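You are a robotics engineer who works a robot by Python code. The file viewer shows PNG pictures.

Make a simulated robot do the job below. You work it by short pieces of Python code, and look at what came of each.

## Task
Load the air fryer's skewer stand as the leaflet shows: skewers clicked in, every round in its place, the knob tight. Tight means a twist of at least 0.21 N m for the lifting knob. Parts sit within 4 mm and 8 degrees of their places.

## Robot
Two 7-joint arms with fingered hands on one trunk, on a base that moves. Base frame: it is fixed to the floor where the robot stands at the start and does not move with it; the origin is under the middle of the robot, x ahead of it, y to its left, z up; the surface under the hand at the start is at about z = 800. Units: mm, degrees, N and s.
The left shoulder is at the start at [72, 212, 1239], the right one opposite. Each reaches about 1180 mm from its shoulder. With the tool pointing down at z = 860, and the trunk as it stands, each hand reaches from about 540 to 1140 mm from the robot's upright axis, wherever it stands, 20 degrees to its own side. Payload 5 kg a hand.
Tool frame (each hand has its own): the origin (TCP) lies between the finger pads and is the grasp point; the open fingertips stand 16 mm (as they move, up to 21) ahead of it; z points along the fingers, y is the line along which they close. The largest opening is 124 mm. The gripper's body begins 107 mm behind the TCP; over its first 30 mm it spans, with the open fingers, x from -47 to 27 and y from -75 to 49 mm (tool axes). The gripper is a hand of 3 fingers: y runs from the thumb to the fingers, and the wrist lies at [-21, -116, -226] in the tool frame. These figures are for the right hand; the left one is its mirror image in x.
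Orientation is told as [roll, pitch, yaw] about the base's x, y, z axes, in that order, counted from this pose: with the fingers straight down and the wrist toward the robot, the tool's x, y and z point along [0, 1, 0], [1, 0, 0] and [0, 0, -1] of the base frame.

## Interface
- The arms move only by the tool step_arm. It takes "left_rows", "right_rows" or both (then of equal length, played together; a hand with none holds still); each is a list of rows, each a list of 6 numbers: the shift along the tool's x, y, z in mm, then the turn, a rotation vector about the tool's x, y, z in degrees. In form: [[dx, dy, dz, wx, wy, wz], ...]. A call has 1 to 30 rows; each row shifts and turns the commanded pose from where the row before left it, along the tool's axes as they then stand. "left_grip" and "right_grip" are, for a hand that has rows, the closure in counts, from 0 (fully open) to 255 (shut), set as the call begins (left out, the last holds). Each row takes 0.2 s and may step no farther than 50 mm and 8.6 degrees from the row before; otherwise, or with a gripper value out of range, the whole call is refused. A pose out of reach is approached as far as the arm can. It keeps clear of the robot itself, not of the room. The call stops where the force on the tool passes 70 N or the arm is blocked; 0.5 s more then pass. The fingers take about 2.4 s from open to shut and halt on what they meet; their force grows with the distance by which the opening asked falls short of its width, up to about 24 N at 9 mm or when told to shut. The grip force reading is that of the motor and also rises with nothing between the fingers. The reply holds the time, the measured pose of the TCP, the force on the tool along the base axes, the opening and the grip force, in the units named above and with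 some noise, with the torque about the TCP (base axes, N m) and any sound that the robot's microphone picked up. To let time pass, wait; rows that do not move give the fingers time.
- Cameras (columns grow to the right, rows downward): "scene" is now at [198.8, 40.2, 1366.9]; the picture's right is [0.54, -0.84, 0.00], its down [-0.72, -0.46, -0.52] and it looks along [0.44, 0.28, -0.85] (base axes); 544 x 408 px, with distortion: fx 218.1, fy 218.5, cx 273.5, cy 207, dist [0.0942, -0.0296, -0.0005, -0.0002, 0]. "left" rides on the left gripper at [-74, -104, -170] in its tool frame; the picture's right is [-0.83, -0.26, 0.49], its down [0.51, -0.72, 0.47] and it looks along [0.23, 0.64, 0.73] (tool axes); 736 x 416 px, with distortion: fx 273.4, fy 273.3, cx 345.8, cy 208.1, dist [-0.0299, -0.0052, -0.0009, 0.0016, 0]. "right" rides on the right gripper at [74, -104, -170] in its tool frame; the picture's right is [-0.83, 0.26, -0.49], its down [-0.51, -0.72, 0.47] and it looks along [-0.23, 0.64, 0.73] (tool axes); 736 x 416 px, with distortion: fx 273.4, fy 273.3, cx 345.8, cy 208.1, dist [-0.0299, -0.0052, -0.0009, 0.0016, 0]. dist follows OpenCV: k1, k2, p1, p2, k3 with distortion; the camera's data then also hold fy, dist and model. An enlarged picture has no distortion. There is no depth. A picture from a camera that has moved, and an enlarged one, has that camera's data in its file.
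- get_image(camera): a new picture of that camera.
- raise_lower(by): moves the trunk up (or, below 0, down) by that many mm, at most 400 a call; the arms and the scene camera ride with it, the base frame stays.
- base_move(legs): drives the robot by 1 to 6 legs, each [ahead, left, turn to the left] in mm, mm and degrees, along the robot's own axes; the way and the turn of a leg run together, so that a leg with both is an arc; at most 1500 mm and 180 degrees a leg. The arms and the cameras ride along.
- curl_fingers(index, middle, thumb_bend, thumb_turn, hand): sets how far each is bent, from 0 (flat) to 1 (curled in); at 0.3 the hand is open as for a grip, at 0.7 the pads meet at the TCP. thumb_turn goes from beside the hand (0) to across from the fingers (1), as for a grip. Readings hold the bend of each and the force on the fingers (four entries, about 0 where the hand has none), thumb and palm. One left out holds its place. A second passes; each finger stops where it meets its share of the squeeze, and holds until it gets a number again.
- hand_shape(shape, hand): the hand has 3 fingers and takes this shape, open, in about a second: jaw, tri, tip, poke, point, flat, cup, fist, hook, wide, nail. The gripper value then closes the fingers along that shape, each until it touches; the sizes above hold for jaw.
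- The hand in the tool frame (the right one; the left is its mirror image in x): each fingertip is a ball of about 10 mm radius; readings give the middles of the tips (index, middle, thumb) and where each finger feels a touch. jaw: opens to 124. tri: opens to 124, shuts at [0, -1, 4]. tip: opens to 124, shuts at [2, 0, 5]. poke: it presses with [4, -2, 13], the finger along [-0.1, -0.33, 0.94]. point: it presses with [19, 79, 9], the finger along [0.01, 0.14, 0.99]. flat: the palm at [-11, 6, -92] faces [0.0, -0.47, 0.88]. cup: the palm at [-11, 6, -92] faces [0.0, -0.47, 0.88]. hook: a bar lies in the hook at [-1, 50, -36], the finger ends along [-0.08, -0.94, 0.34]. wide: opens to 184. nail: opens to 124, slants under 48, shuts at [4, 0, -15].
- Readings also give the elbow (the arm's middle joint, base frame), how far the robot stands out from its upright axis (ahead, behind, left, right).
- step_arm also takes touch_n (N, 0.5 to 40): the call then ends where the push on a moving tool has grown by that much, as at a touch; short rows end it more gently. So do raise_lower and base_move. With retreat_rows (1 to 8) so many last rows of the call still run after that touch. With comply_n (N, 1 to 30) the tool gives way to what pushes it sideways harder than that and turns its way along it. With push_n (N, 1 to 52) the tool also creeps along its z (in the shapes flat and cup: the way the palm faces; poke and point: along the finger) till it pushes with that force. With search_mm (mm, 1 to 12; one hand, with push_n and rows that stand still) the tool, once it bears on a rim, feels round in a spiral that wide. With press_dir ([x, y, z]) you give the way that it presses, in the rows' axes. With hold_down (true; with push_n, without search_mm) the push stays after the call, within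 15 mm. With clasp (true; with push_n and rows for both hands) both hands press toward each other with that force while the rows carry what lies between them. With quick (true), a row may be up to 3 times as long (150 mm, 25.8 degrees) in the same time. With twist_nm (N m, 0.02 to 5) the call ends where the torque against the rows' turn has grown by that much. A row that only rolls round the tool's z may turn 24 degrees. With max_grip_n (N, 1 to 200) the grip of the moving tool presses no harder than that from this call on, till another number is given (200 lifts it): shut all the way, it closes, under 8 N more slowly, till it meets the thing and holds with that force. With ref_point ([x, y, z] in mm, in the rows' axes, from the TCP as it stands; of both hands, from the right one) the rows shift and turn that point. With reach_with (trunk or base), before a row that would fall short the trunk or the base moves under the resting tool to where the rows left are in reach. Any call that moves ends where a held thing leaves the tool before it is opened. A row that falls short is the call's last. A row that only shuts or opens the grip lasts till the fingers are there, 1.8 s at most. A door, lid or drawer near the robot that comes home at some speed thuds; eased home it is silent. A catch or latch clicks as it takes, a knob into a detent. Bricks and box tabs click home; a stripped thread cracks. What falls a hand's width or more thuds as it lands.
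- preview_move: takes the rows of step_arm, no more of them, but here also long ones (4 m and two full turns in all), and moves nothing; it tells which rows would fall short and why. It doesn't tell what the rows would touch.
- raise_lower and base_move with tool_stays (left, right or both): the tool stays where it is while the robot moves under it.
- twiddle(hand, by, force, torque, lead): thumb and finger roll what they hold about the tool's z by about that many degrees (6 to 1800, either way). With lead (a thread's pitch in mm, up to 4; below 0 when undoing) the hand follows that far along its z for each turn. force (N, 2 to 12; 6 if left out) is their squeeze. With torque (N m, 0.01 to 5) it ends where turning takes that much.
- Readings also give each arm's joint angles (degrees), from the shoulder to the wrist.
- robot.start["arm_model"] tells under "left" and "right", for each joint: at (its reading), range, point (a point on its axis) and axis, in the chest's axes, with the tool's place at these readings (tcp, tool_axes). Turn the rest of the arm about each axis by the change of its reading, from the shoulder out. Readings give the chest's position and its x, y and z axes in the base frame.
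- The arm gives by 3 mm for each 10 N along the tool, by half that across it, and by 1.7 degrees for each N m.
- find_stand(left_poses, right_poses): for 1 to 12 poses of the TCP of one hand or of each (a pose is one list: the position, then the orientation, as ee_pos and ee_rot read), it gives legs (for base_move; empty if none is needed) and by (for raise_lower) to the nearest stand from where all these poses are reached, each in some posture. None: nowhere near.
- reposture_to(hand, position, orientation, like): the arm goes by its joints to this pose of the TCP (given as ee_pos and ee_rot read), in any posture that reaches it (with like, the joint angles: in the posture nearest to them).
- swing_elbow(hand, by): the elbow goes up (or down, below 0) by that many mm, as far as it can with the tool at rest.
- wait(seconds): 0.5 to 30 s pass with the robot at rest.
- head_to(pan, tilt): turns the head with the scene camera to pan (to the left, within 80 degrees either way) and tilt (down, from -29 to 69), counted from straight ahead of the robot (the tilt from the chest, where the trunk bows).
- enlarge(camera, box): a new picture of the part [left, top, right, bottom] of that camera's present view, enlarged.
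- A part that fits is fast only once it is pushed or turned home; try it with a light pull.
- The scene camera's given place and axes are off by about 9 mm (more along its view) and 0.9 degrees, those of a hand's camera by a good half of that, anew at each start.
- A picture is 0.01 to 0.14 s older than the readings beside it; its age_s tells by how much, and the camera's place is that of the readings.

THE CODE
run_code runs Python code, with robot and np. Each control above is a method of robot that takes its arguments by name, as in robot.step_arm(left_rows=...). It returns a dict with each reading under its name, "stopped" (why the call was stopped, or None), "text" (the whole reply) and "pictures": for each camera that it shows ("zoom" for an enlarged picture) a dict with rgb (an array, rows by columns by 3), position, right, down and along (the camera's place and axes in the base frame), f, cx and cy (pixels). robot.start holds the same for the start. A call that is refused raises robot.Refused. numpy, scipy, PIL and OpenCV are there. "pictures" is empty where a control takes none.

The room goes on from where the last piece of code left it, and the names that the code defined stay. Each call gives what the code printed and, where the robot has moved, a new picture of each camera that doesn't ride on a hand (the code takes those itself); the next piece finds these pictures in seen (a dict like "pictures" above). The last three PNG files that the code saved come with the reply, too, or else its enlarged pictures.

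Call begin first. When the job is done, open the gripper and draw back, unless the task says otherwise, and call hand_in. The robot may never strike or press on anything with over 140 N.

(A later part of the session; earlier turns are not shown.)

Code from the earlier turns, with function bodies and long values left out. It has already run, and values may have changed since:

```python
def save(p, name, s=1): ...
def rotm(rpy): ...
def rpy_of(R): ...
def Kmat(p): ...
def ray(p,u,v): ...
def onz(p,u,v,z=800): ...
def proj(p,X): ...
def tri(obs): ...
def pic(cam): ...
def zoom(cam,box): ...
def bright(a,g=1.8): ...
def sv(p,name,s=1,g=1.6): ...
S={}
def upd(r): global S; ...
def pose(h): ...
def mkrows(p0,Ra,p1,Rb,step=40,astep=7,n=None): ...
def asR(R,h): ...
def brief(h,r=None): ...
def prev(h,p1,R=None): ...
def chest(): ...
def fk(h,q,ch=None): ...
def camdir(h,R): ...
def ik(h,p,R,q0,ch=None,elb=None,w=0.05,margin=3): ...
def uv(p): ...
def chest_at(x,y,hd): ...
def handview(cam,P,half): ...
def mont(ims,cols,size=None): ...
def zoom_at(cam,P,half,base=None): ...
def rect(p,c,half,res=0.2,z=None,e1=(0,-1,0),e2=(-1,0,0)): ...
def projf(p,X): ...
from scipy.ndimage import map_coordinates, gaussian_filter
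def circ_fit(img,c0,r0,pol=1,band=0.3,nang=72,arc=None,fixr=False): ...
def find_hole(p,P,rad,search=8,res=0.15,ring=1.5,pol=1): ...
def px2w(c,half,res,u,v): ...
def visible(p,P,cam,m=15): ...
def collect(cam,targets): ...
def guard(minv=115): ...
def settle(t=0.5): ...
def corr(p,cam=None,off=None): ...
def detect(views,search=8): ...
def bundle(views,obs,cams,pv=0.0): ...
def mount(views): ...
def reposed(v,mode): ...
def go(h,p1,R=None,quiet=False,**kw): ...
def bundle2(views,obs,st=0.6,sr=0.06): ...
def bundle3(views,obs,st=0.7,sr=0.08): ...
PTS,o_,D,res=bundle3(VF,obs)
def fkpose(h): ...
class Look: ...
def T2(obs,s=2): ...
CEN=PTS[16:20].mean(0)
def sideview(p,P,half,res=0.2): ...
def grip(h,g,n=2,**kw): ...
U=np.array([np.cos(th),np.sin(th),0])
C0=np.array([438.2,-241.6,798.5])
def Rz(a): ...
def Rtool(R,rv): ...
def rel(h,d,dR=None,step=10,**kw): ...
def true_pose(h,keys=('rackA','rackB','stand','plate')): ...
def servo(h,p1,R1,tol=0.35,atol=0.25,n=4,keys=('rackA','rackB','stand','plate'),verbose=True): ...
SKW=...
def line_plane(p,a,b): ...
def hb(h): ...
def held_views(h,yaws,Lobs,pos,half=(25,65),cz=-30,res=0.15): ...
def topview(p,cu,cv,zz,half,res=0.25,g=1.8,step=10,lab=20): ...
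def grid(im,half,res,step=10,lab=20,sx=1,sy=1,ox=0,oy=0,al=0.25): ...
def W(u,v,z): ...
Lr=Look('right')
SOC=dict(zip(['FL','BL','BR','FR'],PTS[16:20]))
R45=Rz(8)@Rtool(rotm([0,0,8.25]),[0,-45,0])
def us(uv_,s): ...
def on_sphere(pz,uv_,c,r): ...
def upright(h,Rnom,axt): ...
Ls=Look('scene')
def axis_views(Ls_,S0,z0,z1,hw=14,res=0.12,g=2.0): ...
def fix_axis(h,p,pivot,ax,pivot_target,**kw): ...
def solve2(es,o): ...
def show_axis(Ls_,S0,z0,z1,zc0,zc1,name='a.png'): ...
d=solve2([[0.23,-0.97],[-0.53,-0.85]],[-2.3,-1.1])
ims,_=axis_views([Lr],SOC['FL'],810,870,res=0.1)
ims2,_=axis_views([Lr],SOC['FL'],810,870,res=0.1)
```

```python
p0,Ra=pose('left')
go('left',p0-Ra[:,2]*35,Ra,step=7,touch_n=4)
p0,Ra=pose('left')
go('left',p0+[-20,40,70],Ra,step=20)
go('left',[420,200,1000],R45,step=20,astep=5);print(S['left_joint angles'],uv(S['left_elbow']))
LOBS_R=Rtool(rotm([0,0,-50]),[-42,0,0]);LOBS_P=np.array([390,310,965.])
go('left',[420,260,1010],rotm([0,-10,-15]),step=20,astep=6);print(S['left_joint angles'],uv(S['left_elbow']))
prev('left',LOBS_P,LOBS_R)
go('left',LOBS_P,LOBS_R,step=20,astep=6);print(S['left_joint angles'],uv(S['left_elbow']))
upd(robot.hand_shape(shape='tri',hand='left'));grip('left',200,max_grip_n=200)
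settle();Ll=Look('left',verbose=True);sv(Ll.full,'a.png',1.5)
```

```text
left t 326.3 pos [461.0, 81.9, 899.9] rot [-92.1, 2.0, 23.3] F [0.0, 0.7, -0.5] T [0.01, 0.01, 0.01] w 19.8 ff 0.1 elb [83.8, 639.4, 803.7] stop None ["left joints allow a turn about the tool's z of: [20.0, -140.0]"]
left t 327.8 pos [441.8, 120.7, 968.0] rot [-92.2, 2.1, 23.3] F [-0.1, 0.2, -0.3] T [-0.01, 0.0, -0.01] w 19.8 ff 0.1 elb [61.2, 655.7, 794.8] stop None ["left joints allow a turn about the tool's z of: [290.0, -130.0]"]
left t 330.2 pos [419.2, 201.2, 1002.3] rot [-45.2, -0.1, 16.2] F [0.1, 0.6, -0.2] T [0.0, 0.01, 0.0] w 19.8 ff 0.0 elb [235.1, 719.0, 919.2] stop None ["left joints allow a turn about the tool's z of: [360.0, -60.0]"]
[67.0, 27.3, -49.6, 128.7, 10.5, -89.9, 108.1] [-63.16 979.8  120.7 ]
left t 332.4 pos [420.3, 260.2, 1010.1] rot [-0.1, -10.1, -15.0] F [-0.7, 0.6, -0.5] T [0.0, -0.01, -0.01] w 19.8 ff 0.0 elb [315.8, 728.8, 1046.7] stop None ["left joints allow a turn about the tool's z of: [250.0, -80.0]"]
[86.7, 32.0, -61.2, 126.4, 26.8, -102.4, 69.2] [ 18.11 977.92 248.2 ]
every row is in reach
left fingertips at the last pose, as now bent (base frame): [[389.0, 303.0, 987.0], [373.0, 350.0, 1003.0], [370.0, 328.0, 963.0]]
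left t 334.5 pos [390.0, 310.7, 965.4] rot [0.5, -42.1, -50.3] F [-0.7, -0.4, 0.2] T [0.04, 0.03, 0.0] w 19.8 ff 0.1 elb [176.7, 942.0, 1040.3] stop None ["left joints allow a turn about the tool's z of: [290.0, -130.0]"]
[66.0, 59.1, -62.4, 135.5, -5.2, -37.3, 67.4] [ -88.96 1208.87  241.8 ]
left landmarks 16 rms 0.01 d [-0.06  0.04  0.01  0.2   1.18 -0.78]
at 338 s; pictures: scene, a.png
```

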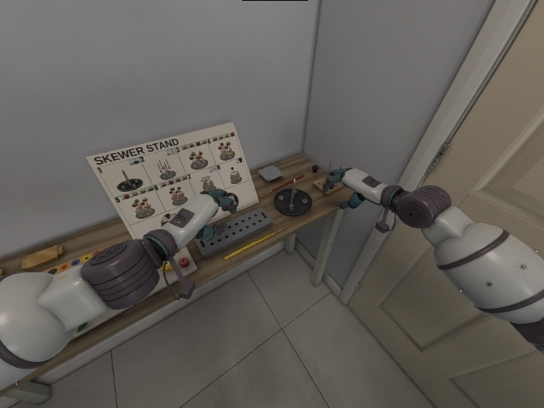

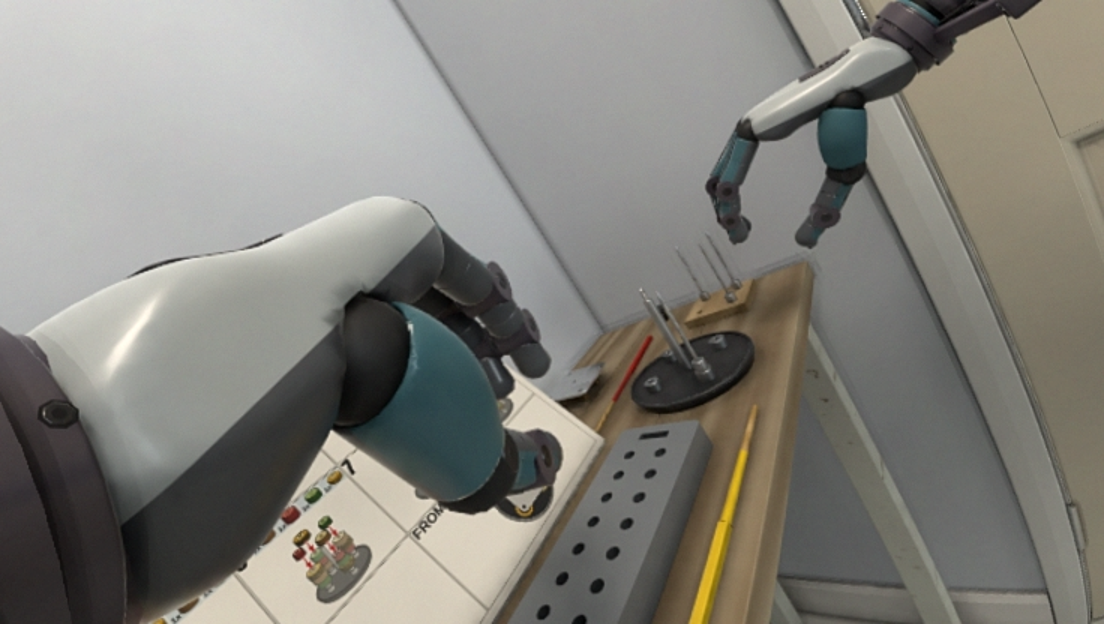

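```python
LOBS_R=Rtool(rotm([0,0,-72]),[-42,0,0]);LOBS_P=np.array([465,350,965.])
prev('left',LOBS_P,LOBS_R);go('left',LOBS_P,LOBS_R,step=20,astep=5);print(S['left_joint angles'],uv(S['left_elbow']))
USE=[i for i in range(25) if i!=16]
FIX=('rackA','rackB','plate')
def fit2d(A,B):
    a=A[:,:2]-A[:,:2].mean(0);b=B[:,:2]-B[:,:2].mean(0)
    t=np.arctan2((a[:,0]*b[:,1]-a[:,1]*b[:,0]).sum(),(a*b).sum());Q=np.array([[np.cos(t),-np.sin(t)],[np.sin(t),np.cos(t)]])
    return lambda P:np.c_[(np.atleast_2d(P)[:,:2]-A[:,:2].mean(0))@Q.T+B[:,:2].mean(0),np.atleast_2d(P)[:,2]],np.degrees(t)
def update_stand(Lk):
    global SOC,CEN
    z=Lk.at(PTS[16:20],14);A=[];B_=[]
    for i in range(16,20):
        if i not in USE: continue
        try: X,r,q,w=find_hole(z,PTS[i],3.4,4)
        except Exception: continue
        if q>0.8 and abs(r-3.4)<0.5: A.append(PTS[i]);B_.append(X)
    print('stand holes',len(A),np.array(B_)-np.array(A))
    if len(A)>=2:
        f,t=fit2d(np.array(A),np.array(B_));PTS[16:20]=f(PTS[16:20]);print('turn',t)
    elif len(A)==1: PTS[16:20]+=B_[0]-A[0]
    SOC=dict(zip(['FL','BL','BR','FR'],PTS[16:20].copy()));CEN=PTS[16:20].mean(0)
settle();Lr=Look('right',keys=FIX,verbose=True);update_stand(Lr)
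Ls=Look('scene',keys=FIX,verbose=True);update_stand(Ls)
Ll=Look('left',verbose=True);sv(Ll.at([W(107,258,810),W(110,80,900)],50),'a.png',1.5,2)
upd(robot.hand_shape(shape='tri',hand='right'));grip('right',197)
go('right',[420,-60,1000],Rtool(rotm([0,0,5]),[-15,0,0]),step=25);guard(150)
go('right',[480,-100,980],[0,0,8],step=25);guard(150)
```

```text
every row is in reach
left fingertips at the last pose, as now bent (base frame): [[460.0, 328.0, 975.0], [483.0, 335.0, 975.0], [460.0, 366.0, 944.0]]
left t 340.0 pos [464.5, 352.9, 962.8] rot [0.0, -42.1, -71.9] F [0.0, -0.2, -0.2] T [0.01, 0.02, -0.02] w 26.9 ff 0.1 elb [212.7, 962.6, 1167.5] stop None ["left joints allow a turn about the tool's z of: [270.0, -170.0]"]
[99.1, 66.3, -93.0, 115.9, 16.6, 5.8, 57.1] [ -50.37 1224.1   369.  ]
right landmarks 17 rms 0.04 d [-0.03  0.08 -0.02 -1.12 -0.24 -0.64]
stand holes 3 [[-0.09 -0.01  0.  ]
 [-0.17  0.04  0.  ]
 [-0.12  0.04  0.  ]]
turn -0.03350994698614883
scene landmarks 21 rms 0.03 d [-0.03  0.04 -0.03 -0.5  -0.41 -0.22]
stand holes 2 [[ 0.07 -0.04  0.  ]
 [ 0.14 -0.04  0.  ]]
turn 0.036543966108377665
left landmarks 15 rms 0.02 d [-0.03 -0.    0.08  0.2   0.52 -0.98]
right t 345.0 pos [419.8, -58.5, 998.6] rot [0.0, -14.9, 4.9] F [0.0, -0.2, -0.6] T [-0.01, 0.03, -0.03] w 27.6 ff 0.0 elb [-124.3, -190.5, 976.2] stop None ["right joints allow a turn about the tool's z of: [80.0, -200.0]"]
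elbow swung 131.2857857365235 -> 187.37148941854642
right t 348.0 pos [483.2, -100.8, 979.8] rot [0.1, 0.2, 8.2] F [0.3, 0.4, -0.3] T [0.0, 0.02, -0.03] w 27.6 ff 0.1 elb [-4.8, -137.6, 971.8] stop None ["right joints allow a turn about the tool's z of: [170.0, -170.0]"]
at 348 s; pictures: scene, a.png
```

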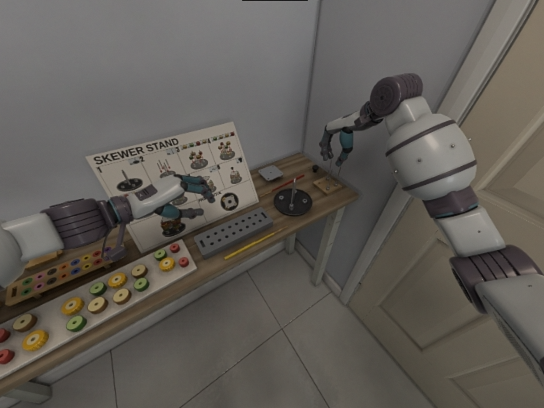

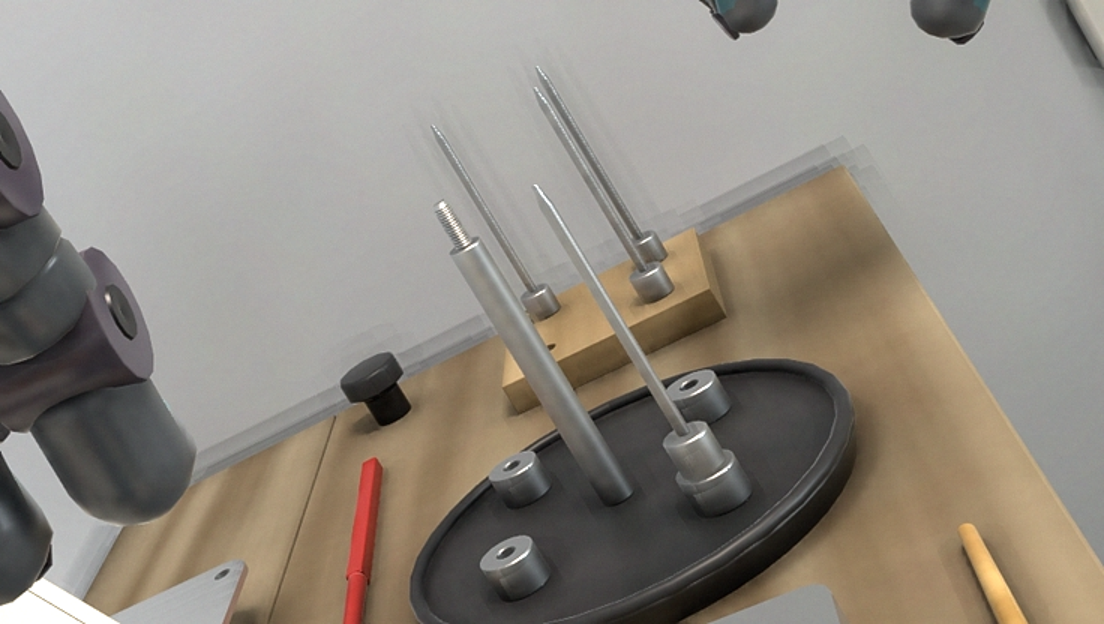

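```python
def shaft_offset(Lk,S0,z0,z1,hw=7,rad=2.0,res=0.08):
    """lateral offset of an upright shaft from S0, seen from this camera"""
    c=np.array([S0[0],S0[1],(z0+z1)/2]);z=Lk.at([[S0[0],S0[1],z0],[S0[0],S0[1],z1]],hw+3)
    im,e1=sideview(z,c,(hw,(z1-z0)/2),res);pr=im.astype(float).mean(0)
    g=np.linalg.norm(np.gradient(gaussian_filter(pr,(1.5,0)),axis=0),axis=1);n=int(round(2*rad/res))
    sc=np.sqrt(g[:-n]*g[n:]);k=sc.argmax()
    return (k+n/2)*res-hw,e1,sc[k]
Lr=Look('right',verbose=True)
for k in ('FL','BR','FR'):
    ims,es=axis_views([Ll,Lr,Ls],np.r_[SKW[k],0],808,845,hw=10,res=0.1)
    if k=='FL': al=[]
    al+=ims
sv(mont(al,6),'a.png',g=1)
```

```text
right landmarks 13 rms 0.03 d [-0.12  0.03 -0.03  0.17  0.08  0.41]
e1 [[-0.97 -0.26  0.  ]
 [-0.56 -0.83  0.  ]
 [-0.68 -0.73  0.  ]]
e1 [[-0.95 -0.32  0.  ]
 [-0.56 -0.83  0.  ]
 [-0.67 -0.74  0.  ]]
e1 [[-0.97 -0.25  0.  ]
 [-0.69 -0.72  0.  ]
 [-0.71 -0.7   0.  ]]
at 348 s; pictures: a.png
```

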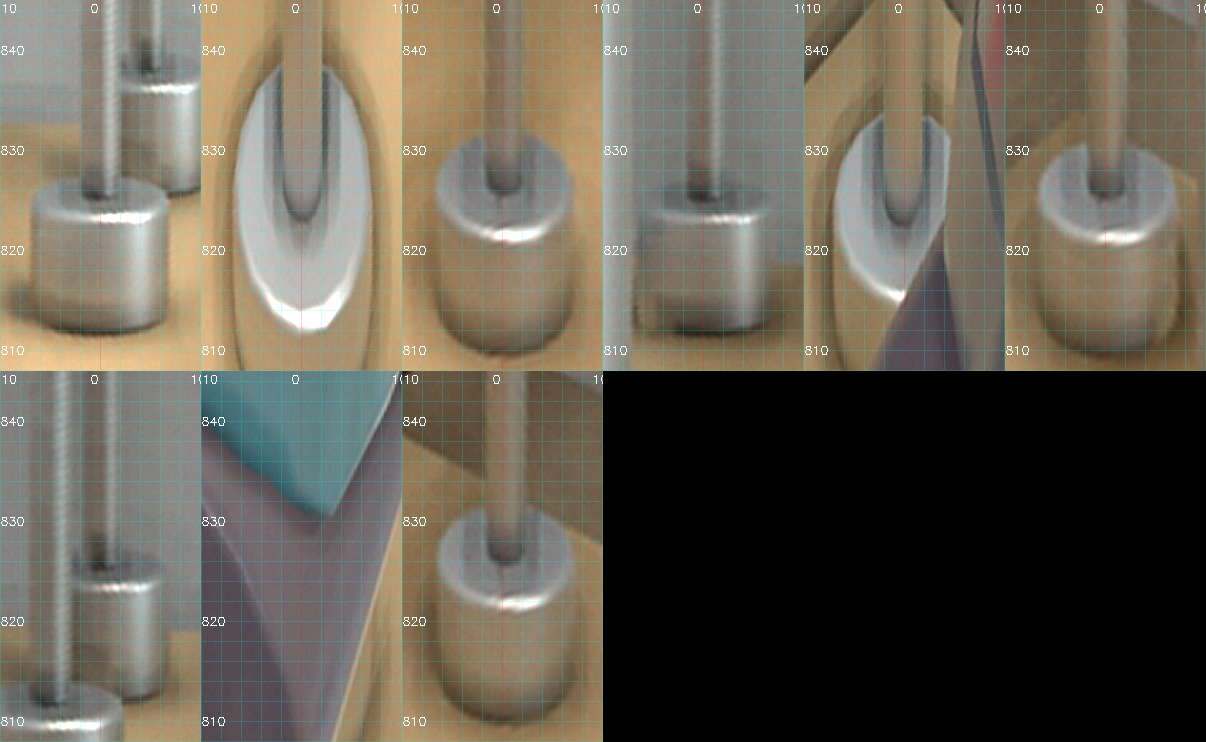

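```python
SKW['FL']=np.array([504.95,-130.2]);SKW['BR']=np.array([561.4,-168.2]);SKW['FR']=np.array([511.5,-174.6])
COL=np.array([0.8,1.4,5.0])
def Rsk(phi): return Rtool(rotm([0,0,8.25+phi]),[-2.5,0,0])
def approach_skewer(k,phi):
    R=Rsk(phi);off=R@COL;t=lambda z:np.r_[SKW[k]-off[:2],z]
    grip('right',200,max_grip_n=200)
    go('right',t(955),R,step=15,astep=5,quiet=True);guard(130)
    servo('right',t(945),R,n=1,tol=0.6)
    r=rel('right',[0,0,-60],step=5,touch_n=4,quiet=True);assert not r['stopped']
    servo('right',t(885),R,n=1,tol=0.6)
    r=rel('right',[0,0,-48],step=3,touch_n=4,quiet=True);assert not r['stopped']
    grip('right',212)
    servo('right',t(835),R,n=3,tol=0.45,atol=0.4);hb('right');brief('right')
approach_skewer('FL',2)
r=rel('right',[0,0,-8],step=0.6,touch_n=2.5);hb('right')
r=upd(robot.step_arm(right_rows=[[0]*6]*3,push_n=5));brief('right');hb('right')
r=upd(robot.step_arm(right_rows=[[0]*6]*8,push_n=5,right_grip=255,max_grip_n=6));brief('right');hb('right')
r=upd(robot.step_arm(right_rows=[[0]*6]*3,push_n=5));brief('right');hb('right')
p,R_,Lr=true_pose('right');print(p,R_.T@(np.r_[SKW['FL'],825.3]-p))
ims,es=axis_views([Ll,Ls],np.r_[SKW['FL'],0],805,925,hw=30,res=0.14);sv(mont(ims,2),'a.png',g=1)
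```

```text
servo err [  2.01   1.52 -10.52] [ 0.32 -0.22 -0.14] n 9
  servo err [-0.06  0.6  -0.39] [-0.11 -0.02 -0.13] n 9
  servo err [-0.37 -1.17  0.1 ] [-0.09  0.04 -0.14] n 8
  servo err [-0.34 -1.16  0.1 ] [-0.11  0.03  0.37] n 8
  servo err [-0.3   0.29 -1.7 ] [-0.14  0.01  0.36] n 8
  servo err [-0.19  0.28  0.  ] [-0.09  0.04 -0.13] n 7
  w 21.3 ff 0.0 tips [[12.5, 20.3, 5.1], [-12.3, 20.3, 5.5], [0.1, -21.3, 4.2]] forces [0.0, 0.0, 0.1, 0.1, 0.0, 0.0] touch None
right t 362.2 pos [504.7, -132.2, 835.5] rot [0.1, -2.5, 10.3] F [-0.7, -0.2, 0.0] T [-0.02, 0.02, 0.02] w 21.3 ff 0.0 elb [-34.9, -114.1, 925.5] stop None 
right t 365.8 pos [505.3, -131.2, 828.5] rot [0.1, -2.5, 10.3] F [-1.1, -1.0, -0.3] T [-0.02, 0.06, -0.03] w 22.7 ff 6.2 elb [-37.3, -113.8, 923.1] stop stopped in row 14 (right hand): the force on the tool changed by as much as was asked; the commanded pose now lies on the row's line, as far along as the tool got ["right joints allow a turn about the tool's z of: [210.0, -150.0]", "stopped in row 14 (right hand): the force on the tool changed by as much as was asked; the commanded pose now lies on the row's line, as far along as the tool got"]
  w 22.7 ff 6.2 tips [[12.6, 17.8, 4.6], [-11.8, 18.0, 4.1], [0.1, -18.7, 3.4]] forces [0.0, 0.0, 0.0, 0.0, 1.8, 0.1] touch [None, None, [-8.1, -20.4, 13.1]]
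right t 366.8 pos [504.9, -131.5, 829.8] rot [0.3, -2.8, 10.4] F [-0.1, -0.3, 6.3] T [0.1, -0.11, 0.0] w 20.4 ff 0.2 elb [-37.3, -113.8, 923.1] stop None ["right joints allow a turn about the tool's z of: [210.0, -150.0]"]
  w 20.4 ff 0.2 tips [[12.3, 19.0, 4.9], [-12.3, 20.2, 4.5], [-0.3, -22.1, 4.2]] forces [5.3, 0.0, 0.1, 0.0, 0.7, 0.0] touch [[13.8, 18.9, 16.6], None, [0.0, -19.8, 13.4]]
right t 368.7 pos [504.4, -131.5, 829.8] rot [0.0, -2.7, 10.3] F [-3.0, 0.6, 4.9] T [0.02, 0.08, -0.01] w 6.8 ff 6.0 elb [-37.3, -113.8, 923.1] stop None ["right joints allow a turn about the tool's z of: [210.0, -150.0]"]
  w 6.8 ff 6.0 tips [[12.1, 9.4, 3.9], [-11.9, 7.2, 4.3], [-0.2, -18.0, 3.3]] forces [3.6, 1.0, 0.0, 0.0, 5.5, 0.0] touch [[6.5, 8.8, 12.4], [-4.3, 2.0, 4.6], [-6.2, -17.4, 13.6]]
right t 369.5 pos [504.5, -131.5, 829.8] rot [0.0, -2.7, 10.3] F [-3.8, 1.0, 3.9] T [0.04, 0.04, -0.06] w 6.8 ff 6.4 elb [-34.5, -113.4, 925.0] stop None ["right joints allow a turn about the tool's z of: [210.0, -150.0]"]
  w 6.8 ff 6.4 tips [[12.1, 9.4, 3.9], [-11.9, 7.2, 4.3], [-0.2, -18.0, 3.3]] forces [3.9, 1.0, 0.1, 0.0, 5.5, 0.0] touch [[7.4, 8.8, 12.8], [-4.0, 2.2, 3.9], [-6.2, -18.0, 11.3]]
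[ 504.38 -130.62  828.79] [0.3  0.47 3.51]
e1 [[-0.97 -0.26  0.  ]
 [-0.68 -0.73  0.  ]]
at 370 s; pictures: scene, a.png
```

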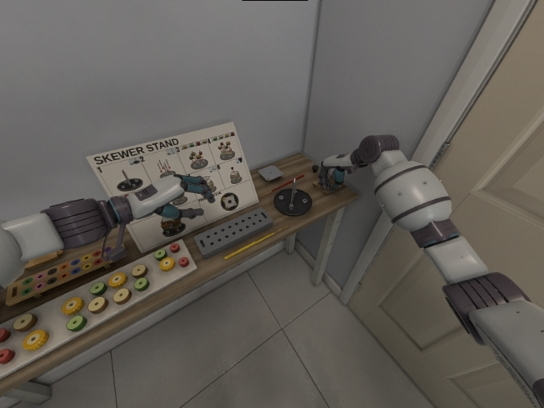

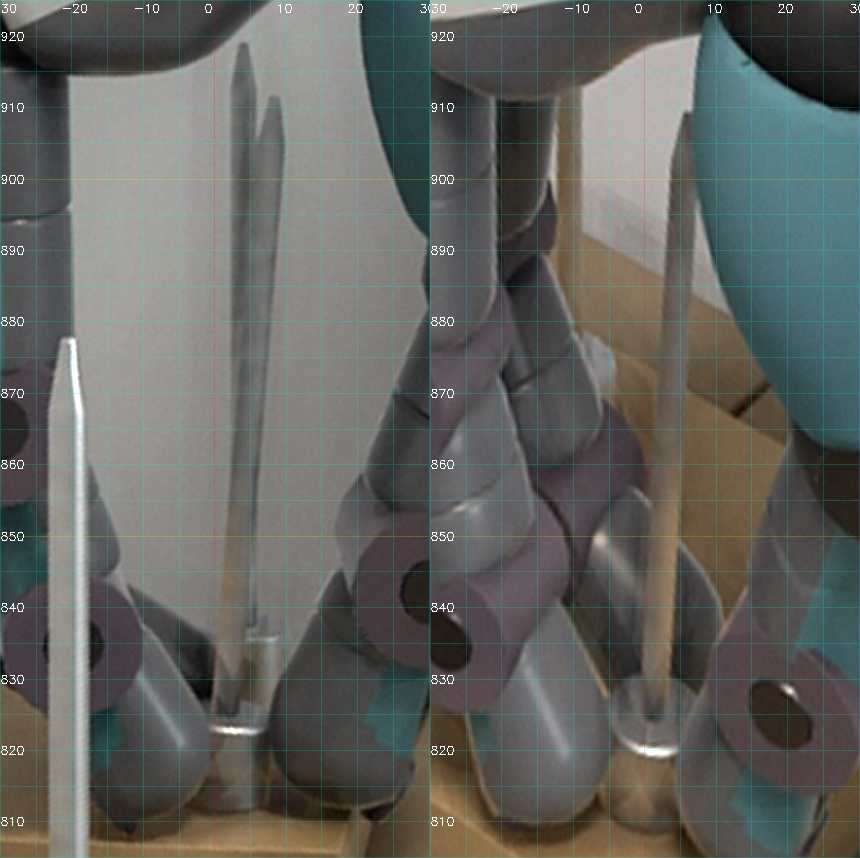

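```python
rel('right',[0,0,1.2],step=0.4);settle(1);brief('right');hb('right');print(S['last'].get('right_mean force'))
p,R_,Lr=true_pose('right');print(p,R_.T@(np.r_[SKW['FL'],825.3]-p))
ims,es=axis_views([Ll,Ls],np.r_[SKW['FL'],0],805,925,hw=30,res=0.14);sv(mont(ims,2),'a.png',g=1)
```

```text
right t 370.4 pos [504.5, -131.6, 829.8] rot [0.2, -2.5, 10.3] F [-3.6, 1.5, 2.9] T [0.02, 0.05, -0.01] w 6.8 ff 6.0 elb [-34.5, -113.4, 925.0] stop None ["right joints allow a turn about the tool's z of: [210.0, -150.0]"]
right t 371.4 pos [504.5, -131.6, 829.8] rot [0.2, -2.5, 10.3] F [-4.1, -0.5, 3.3] T [0.01, 0.08, -0.05] w 6.8 ff 5.7 elb [-34.5, -113.4, 925.0] stop None 
  w 6.8 ff 5.7 tips [[12.1, 9.4, 3.9], [-11.9, 7.2, 4.3], [-0.2, -18.0, 3.3]] forces [3.0, 0.9, 0.0, 0.0, 5.2, 0.0] touch [[7.3, 8.5, 12.1], [-4.7, 1.7, 3.7], [-6.0, -18.6, 12.5]]
[-3.27, 0.78, 3.21]
[ 504.53 -130.7   828.73] [0.41 0.35 3.45]
e1 [[-0.97 -0.26  0.  ]
 [-0.68 -0.73  0.  ]]
at 371 s; pictures: scene, a.png
```

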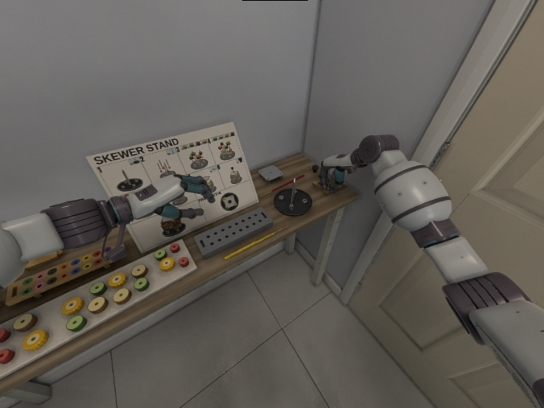

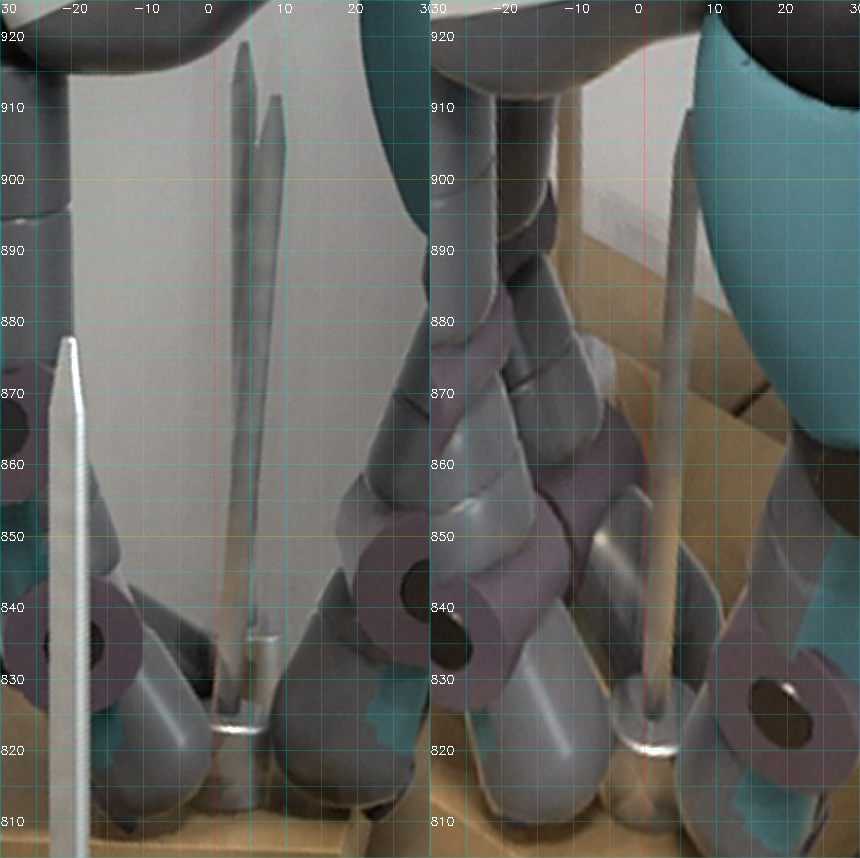

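```python
for k in range(2):
    rel('right',[0,0,2],step=0.4,touch_n=8);settle(0.5);hb('right');print(S['last'].get('right_mean force'))
p,R_,Lr=true_pose('right');print(p)
ims,es=axis_views([Ll,Ls],np.r_[SKW['FL'],0],805,925,hw=25,res=0.14)
settle(8);hb('right')
ims2,es=axis_views([Ll,Ls],np.r_[SKW['FL'],0],805,925,hw=25,res=0.14)
sv(mont(ims+ims2,4),'a.png',g=1)
```

```text
right t 372.6 pos [505.2, -131.6, 829.1] rot [0.1, -2.5, 10.3] F [-3.1, -0.7, 1.0] T [0.01, 0.0, -0.04] w 6.5 ff 5.7 elb [-34.5, -113.4, 925.0] stop None ["right joints allow a turn about the tool's z of: [210.0, -150.0]"]
  w 6.5 ff 6.2 tips [[13.4, 7.3, 4.2], [-11.9, 7.2, 4.3], [0.1, -18.2, 3.0]] forces [2.9, 0.7, 0.0, 0.1, 5.4, 0.1] touch [[6.9, 7.7, 9.9], [-4.8, 2.7, 4.2], [-4.3, -17.0, 12.2]]
[-2.39, 0.13, 1.36]
right t 374.8 pos [504.7, -130.8, 829.9] rot [0.1, -2.5, 10.4] F [0.7, 0.6, -0.1] T [-0.04, 0.0, -0.02] w 6.5 ff 6.4 elb [-34.5, -113.4, 925.0] stop None ["right joints allow a turn about the tool's z of: [210.0, -150.0]"]
  w 5.7 ff 5.7 tips [[11.7, 9.1, 5.2], [-13.1, 7.1, 4.0], [-1.0, -15.7, 2.7]] forces [2.4, 1.6, 0.1, 0.0, 3.7, 0.1] touch [[6.2, 3.8, 4.5], [-6.2, 3.5, 3.9], [1.7, -8.6, 3.5]]
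[-0.62, 0.06, 0.02]
[ 504.19 -130.13  830.71]
e1 [[-0.97 -0.26  0.  ]
 [-0.68 -0.73  0.  ]]
  w 6.3 ff 6.0 tips [[11.8, 7.7, 4.1], [-13.1, 7.1, 4.0], [-1.0, -15.7, 2.7]] forces [2.9, 1.8, 0.0, 0.0, 4.3, 0.1] touch [[5.3, 3.8, 4.9], [-6.0, 3.0, 4.2], [-0.6, -8.6, 4.2]]
e1 [[-0.97 -0.26  0.  ]
 [-0.68 -0.73  0.  ]]
at 383 s; pictures: scene, a.png
```

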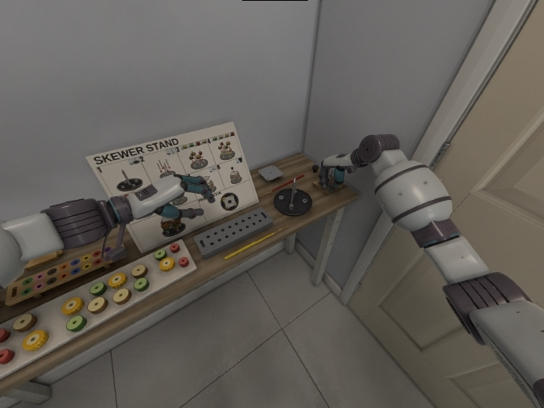

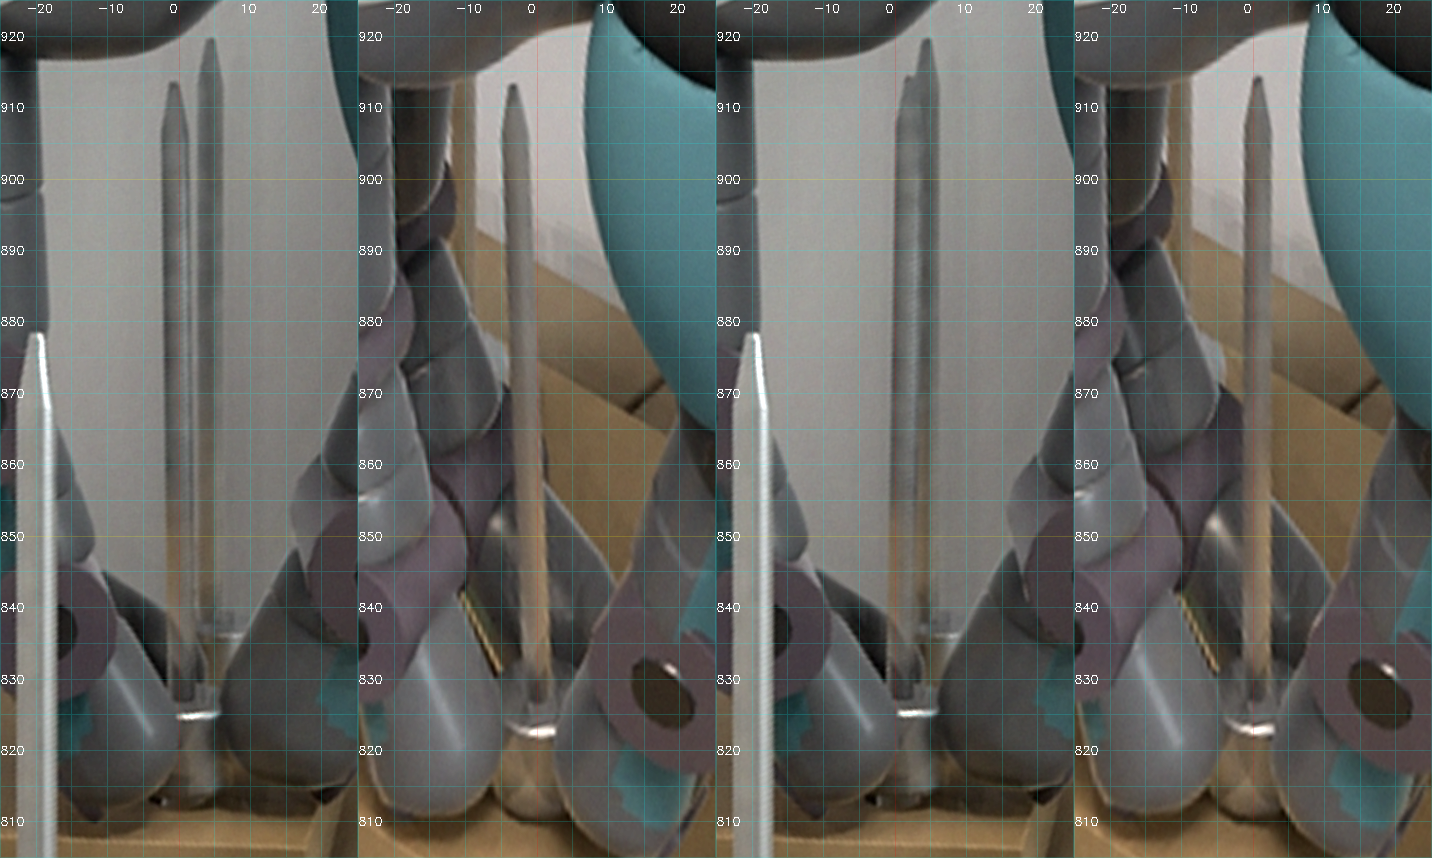

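```python
def skewer_line(Lks,S0,zs=((858,872),(888,902)),hw=14):
    """offsets of the shaft at two heights from several cameras -> point at z=830 and slope"""
    P=[]
    for z0,z1 in zs:
        o=[shaft_offset(Lk,S0,z0,z1,hw) for Lk in Lks];P.append([a[0] for a in o])
    return np.array(P)
rel('right',[0.3,0,4],step=0.6,touch_n=8);hb('right')
al=[]
for k in range(3):
    settle(0.5 if k==0 else 7);hb('right')
    ims,es=axis_views([Ll,Ls],np.r_[SKW['FL'],0],805,930,hw=18,res=0.14);al+=ims
sv(mont([al[i] for i in (0,2,4,1,3,5)],6),'a.png',g=1)
```

```text
right t 384.9 pos [506.0, -131.1, 834.7] rot [0.1, -2.5, 10.4] F [0.0, -0.7, -0.8] T [-0.05, 0.01, -0.03] w 6.3 ff 6.2 elb [-31.4, -112.8, 930.5] stop None ["right joints allow a turn about the tool's z of: [210.0, -150.0]"]
  w 6.3 ff 6.2 tips [[11.8, 7.7, 4.1], [-13.1, 7.1, 4.0], [-1.0, -15.7, 2.7]] forces [3.0, 1.8, 0.0, 0.1, 3.9, 0.1] touch [[6.1, 4.1, 4.8], [-6.2, 3.2, 4.0], [-0.1, -7.6, 3.1]]
  w 6.3 ff 5.7 tips [[11.8, 7.7, 4.1], [-13.1, 7.1, 4.0], [-1.0, -15.7, 2.7]] forces [3.0, 1.8, 0.0, 0.0, 4.0, 0.0] touch [[6.0, 3.9, 4.2], [-6.1, 3.0, 4.2], [-0.2, -7.7, 2.9]]
e1 [[-0.97 -0.26  0.  ]
 [-0.68 -0.73  0.  ]]
  w 6.3 ff 5.9 tips [[11.8, 7.7, 4.1], [-13.1, 7.1, 4.0], [-1.0, -15.7, 2.7]] forces [3.0, 1.8, 0.1, 0.0, 4.1, 0.1] touch [[6.7, 4.3, 4.6], [-6.3, 3.1, 4.1], [-0.3, -6.7, 2.9]]
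e1 [[-0.97 -0.26  0.  ]
 [-0.68 -0.73  0.  ]]
  w 6.3 ff 5.8 tips [[11.8, 7.7, 4.1], [-13.1, 7.1, 4.0], [-1.0, -15.7, 2.7]] forces [2.9, 1.7, 0.0, 0.0, 3.9, 0.0] touch [[6.0, 3.8, 4.3], [-5.8, 2.8, 3.7], [0.0, -7.0, 3.1]]
e1 [[-0.97 -0.26  0.  ]
 [-0.68 -0.73  0.  ]]
at 399 s; pictures: scene, a.png
```

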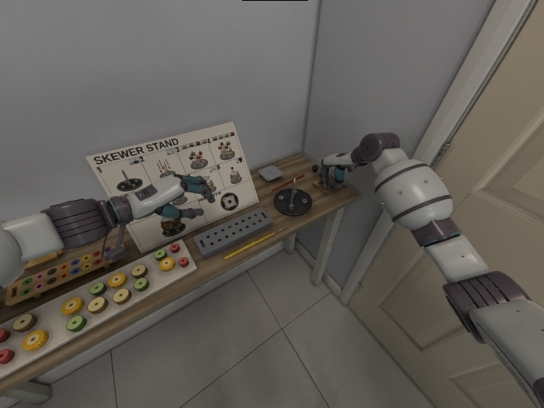

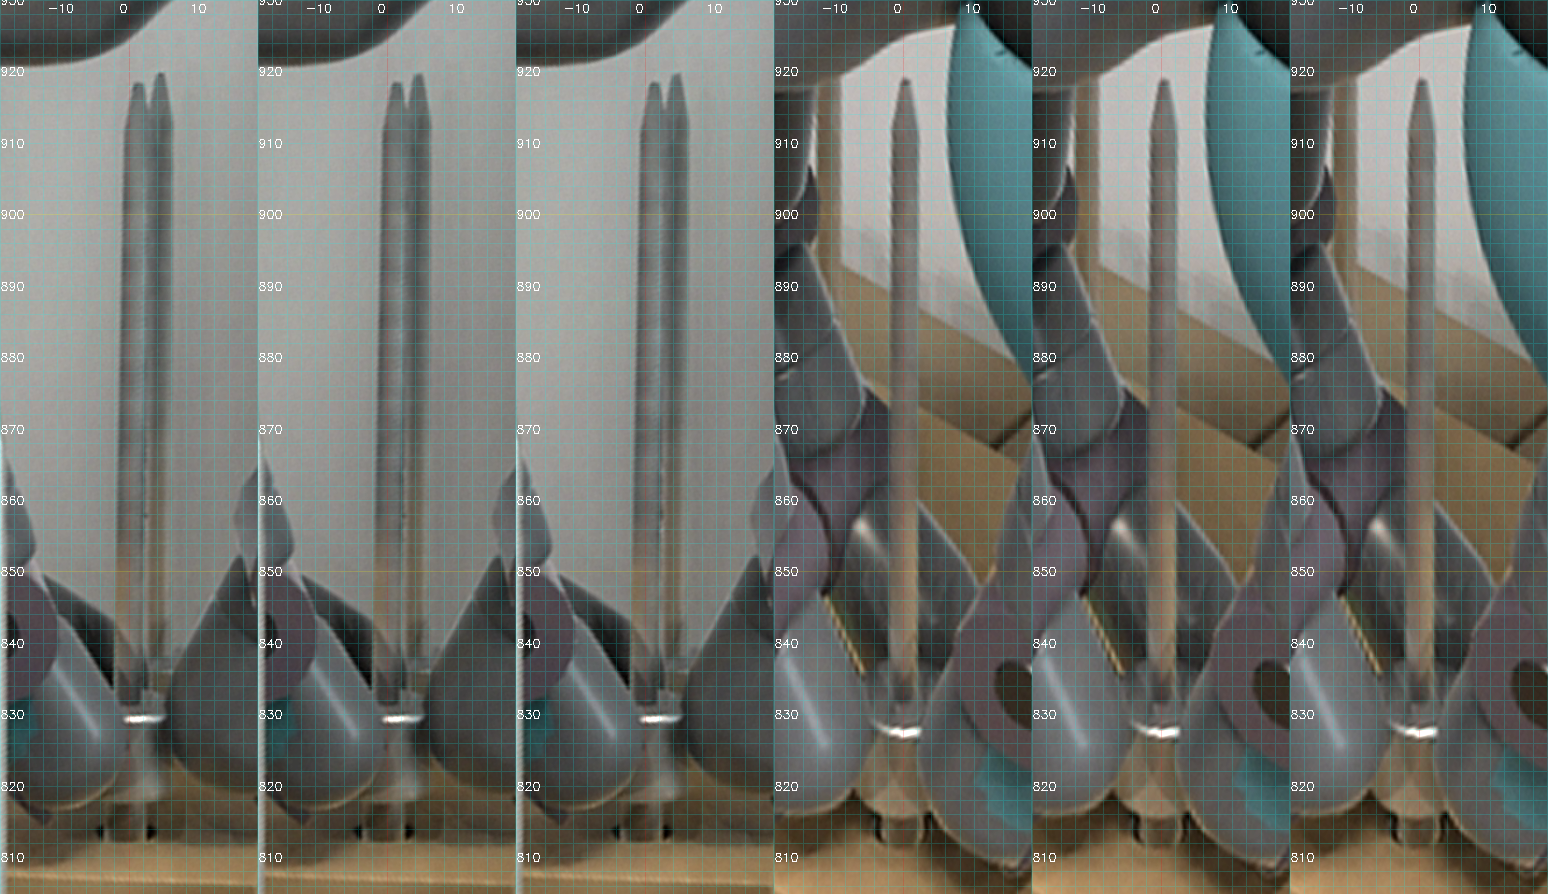

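```python
def held_ok(h,n=3):
    t=S['last'].get(h+'_touch');return t is not None and sum(x is not None for x in t)>=n
def carry(h,pts,step=8,astep=2,n=3,**kw):
    for p1,R1 in pts:
        r=go(h,p1,R1,step=step,astep=astep,quiet=True,**kw)
        if r['stopped'] or 'out of reach' in r['text'] or not held_ok(h,n): print('carry broke off');brief(h);hb(h);return False
    return True
p0,Ra=pose('right')
R2=Rsk(25);COLH=np.array([0.3,0.0,3.7])
tS=lambda k,R,dz: SOC[k]+[0,0,12+9.5+dz]-R@COLH   # dz: peg end above the socket's top
ok=carry('right',[(p0+[0,0,8],Ra)],step=1.5) and carry('right',[(p0+[0,0,25],Ra),(np.r_[p0[0]+5,-90,860],Ra),(np.array([560,-35,860.]),R2),(tS('BR',R2,10),R2)])
hb('right');brief('right')
if ok:
    Lr=servo('right',tS('BR',R2,4),R2,n=2,tol=0.5,atol=0.5)
    es=show_axis([Ll,Ls,Lr],SOC['BR'],810,940,812,852)
```

```text
w 6.3 ff 5.6 tips [[11.8, 7.7, 4.1], [-13.1, 7.1, 4.0], [-1.0, -15.7, 2.7]] forces [3.0, 1.8, 0.2, 0.0, 4.1, 0.1] touch [[6.2, 3.9, 4.1], [-5.7, 3.3, 4.0], [0.0, -6.7, 3.5]]
right t 408.0 pos [543.0, 0.4, 858.5] rot [0.1, -2.2, 33.2] F [0.7, -0.2, -0.2] T [-0.01, -0.01, 0.02] w 6.3 ff 5.6 elb [33.3, -78.8, 934.8] stop None ["right joints allow a turn about the tool's z of: [230.0, -140.0]"]
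  servo err [ 0.85  0.33 -7.25] [-0.03 -0.2   0.01] n 14
  servo err [-1.21  0.33  0.53] [0.22 0.24 0.03] n 13
  servo err [ 0.74  0.01 -0.64] [ 0.   -0.2   0.03] n 14
e1 [[-0.93 -0.38  0.  ]
 [-0.54 -0.84  0.  ]
 [-0.03 -1.    0.  ]]
e1 [[-0.93 -0.38  0.  ]]
at 411 s; pictures: scene, a.png
```

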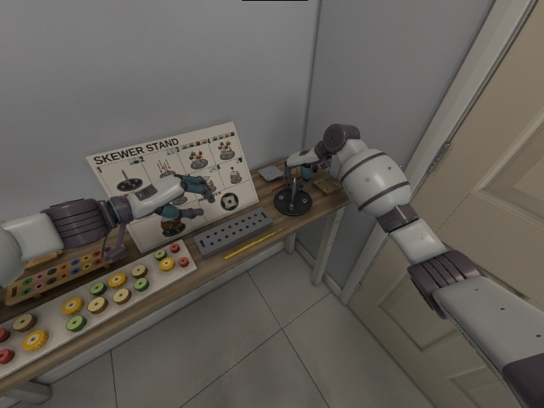

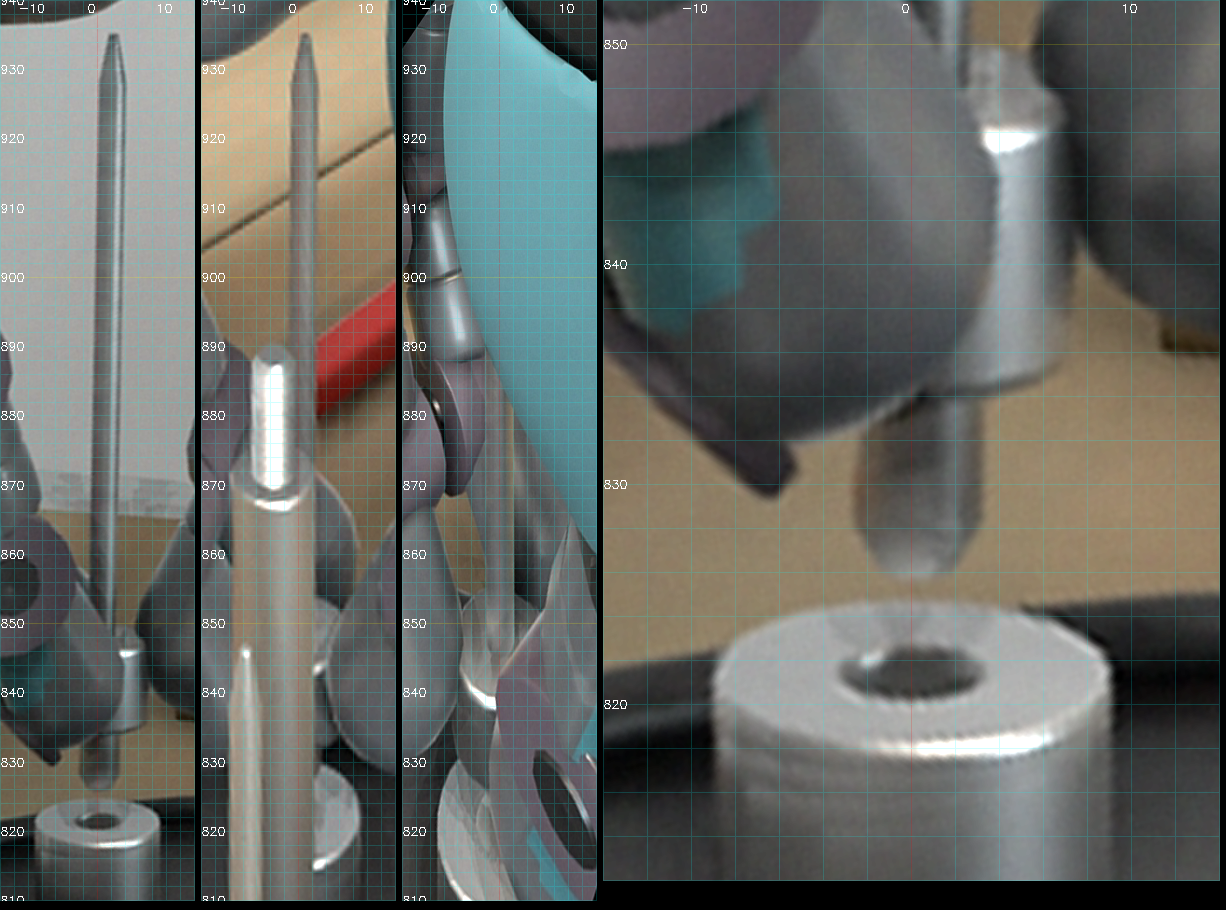

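```python
def heard(r): return [l for l in r['text'].split('\n') if 'heard' in l]
def seat(k):
    r=rel('right',[0,0,-16.5],step=0.7,touch_n=3,quiet=True);print(heard(r));hb('right')
    settle();p,R_,Lk=true_pose('right');print('peg depth',tS(k,R_,0)[2]-p[2],S['last'].get('right_mean force'))
    return Lk
Lr=seat('BR')
es=show_axis([Ll,Ls,Lr],SOC['BR'],810,940,812,852)
```

```text
right t 416.3 pos [544.2, 1.0, 835.9] rot [0.1, -2.3, 33.2] F [0.1, -0.1, 0.7] T [0.01, 0.0, 0.02] w 6.4 ff 6.0 elb [26.8, -76.2, 931.5] stop stopped in row 24 (right hand): the force on the tool changed by as much as was asked; the commanded pose now lies on the row's line, as far along as the tool got ["right joints allow a turn about the tool's z of: [230.0, -140.0]", 'heard: snap', "stopped in row 24 (right hand): the force on the tool changed by as much as was asked; the commanded pose now lies on the row's line, as far along as the tool got"]
['heard: snap']
  w 6.4 ff 6.0 tips [[11.8, 7.7, 4.1], [-13.1, 7.1, 4.0], [-1.0, -15.7, 2.7]] forces [2.7, 2.6, 0.0, 0.0, 4.4, 0.1] touch [[5.4, 4.2, 3.2], [-6.3, 3.5, 3.5], [-0.5, -6.8, 3.5]]
peg depth 10.390324661189538 [0.19, -1.19, 0.93]
e1 [[-0.93 -0.38  0.  ]
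 [-0.54 -0.84  0.  ]
 [-0.03 -1.    0.  ]]
e1 [[-0.93 -0.38  0.  ]]
at 417 s; pictures: scene, a.png
```

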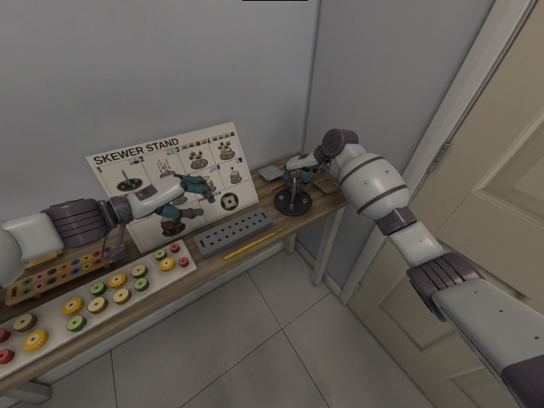

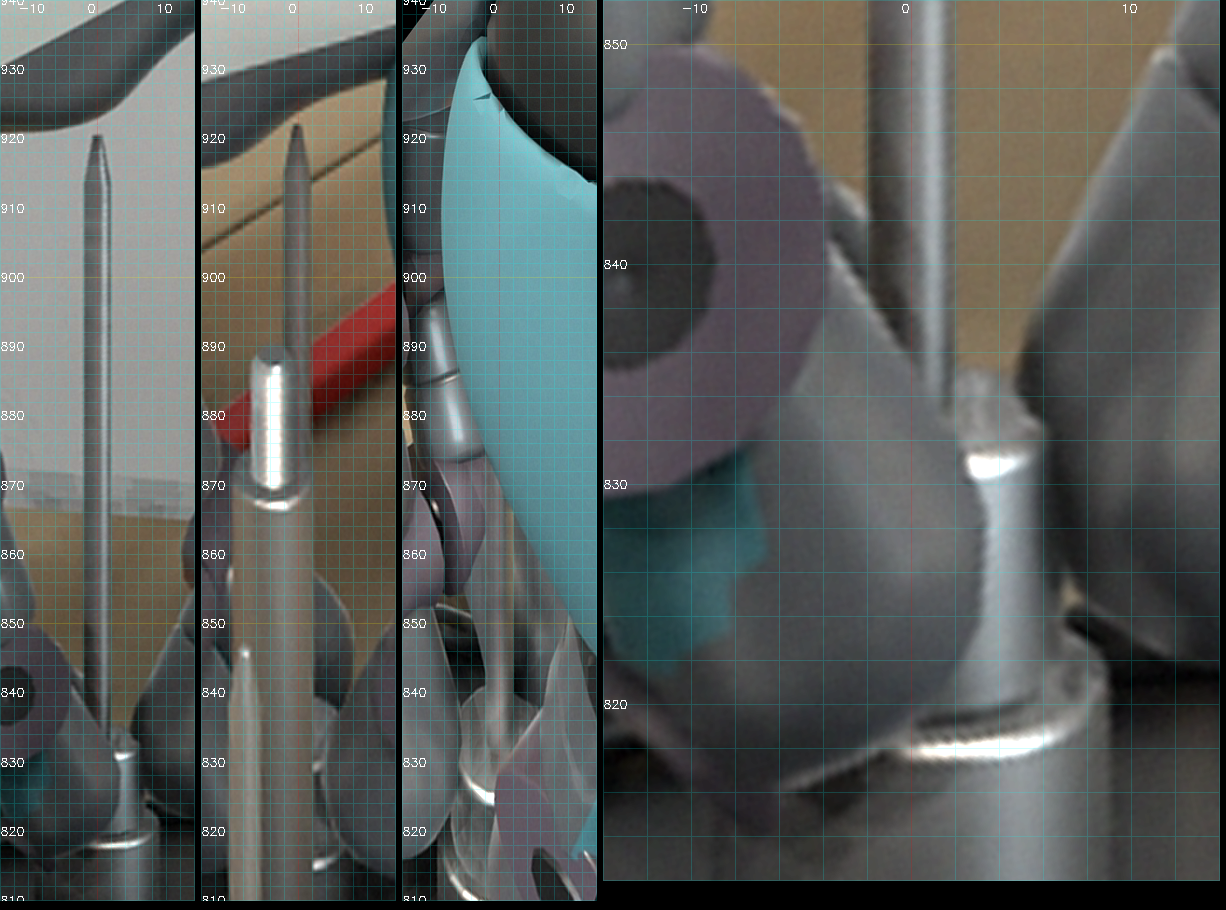

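```python
def pulltest(h='right'):
    for k in range(3):
        rel(h,[0,0,0.9],step=0.45,quiet=True);settle(1);F=S['last'].get(h+'_mean force');print('pull',k,F,S[h+'_ee_pos'][2])
        if F[2]<-1.0: break
    rel(h,[0,0,-0.9*(k+1)+0.5],step=0.6,quiet=True,touch_n=4)
def release_up(h='right',g=205,dz=112):
    grip(h,g,max_grip_n=200);settle();hb(h)
    r=rel(h,[0,0,dz],step=6,touch_n=3,quiet=True)
pulltest();release_up();guard(140)
USE.remove(18)
settle();Lr=Look('right',keys=FIX,verbose=True);update_stand(Lr)
sv(Ll.at([W(107,258,810),W(110,80,900)],50),'a.png',1.5,2)
Ls=Look('scene',keys=FIX)
cn=C0+U*385+[0,0,150]
za=Ls.at([cn-[0,0,150],cn+[0,0,100]],40);zb=Ll.at([cn-[0,0,150],cn+[0,0,100]],40)
sv(mont([za['rgb'],zb['rgb']],2),'b.png')
```

```text
pull 0 [1.76, -0.9, -1.73] 836.4
  w 22.9 ff 0.0 tips [[12.3, 21.9, 4.9], [-11.4, 22.4, 5.7], [-0.2, -22.5, 4.1]] forces [0.0, 0.0, 0.1, 0.0, 0.0, 0.0] touch None
right landmarks 17 rms 0.03 d [-0.03  0.05  0.05 -1.07  0.48 -0.34]
stand holes 2 [[-0.08  0.06  0.  ]
 [-0.08  0.    0.  ]]
turn 0.01911912351478366
at 427 s; pictures: scene, a.png, b.png
```

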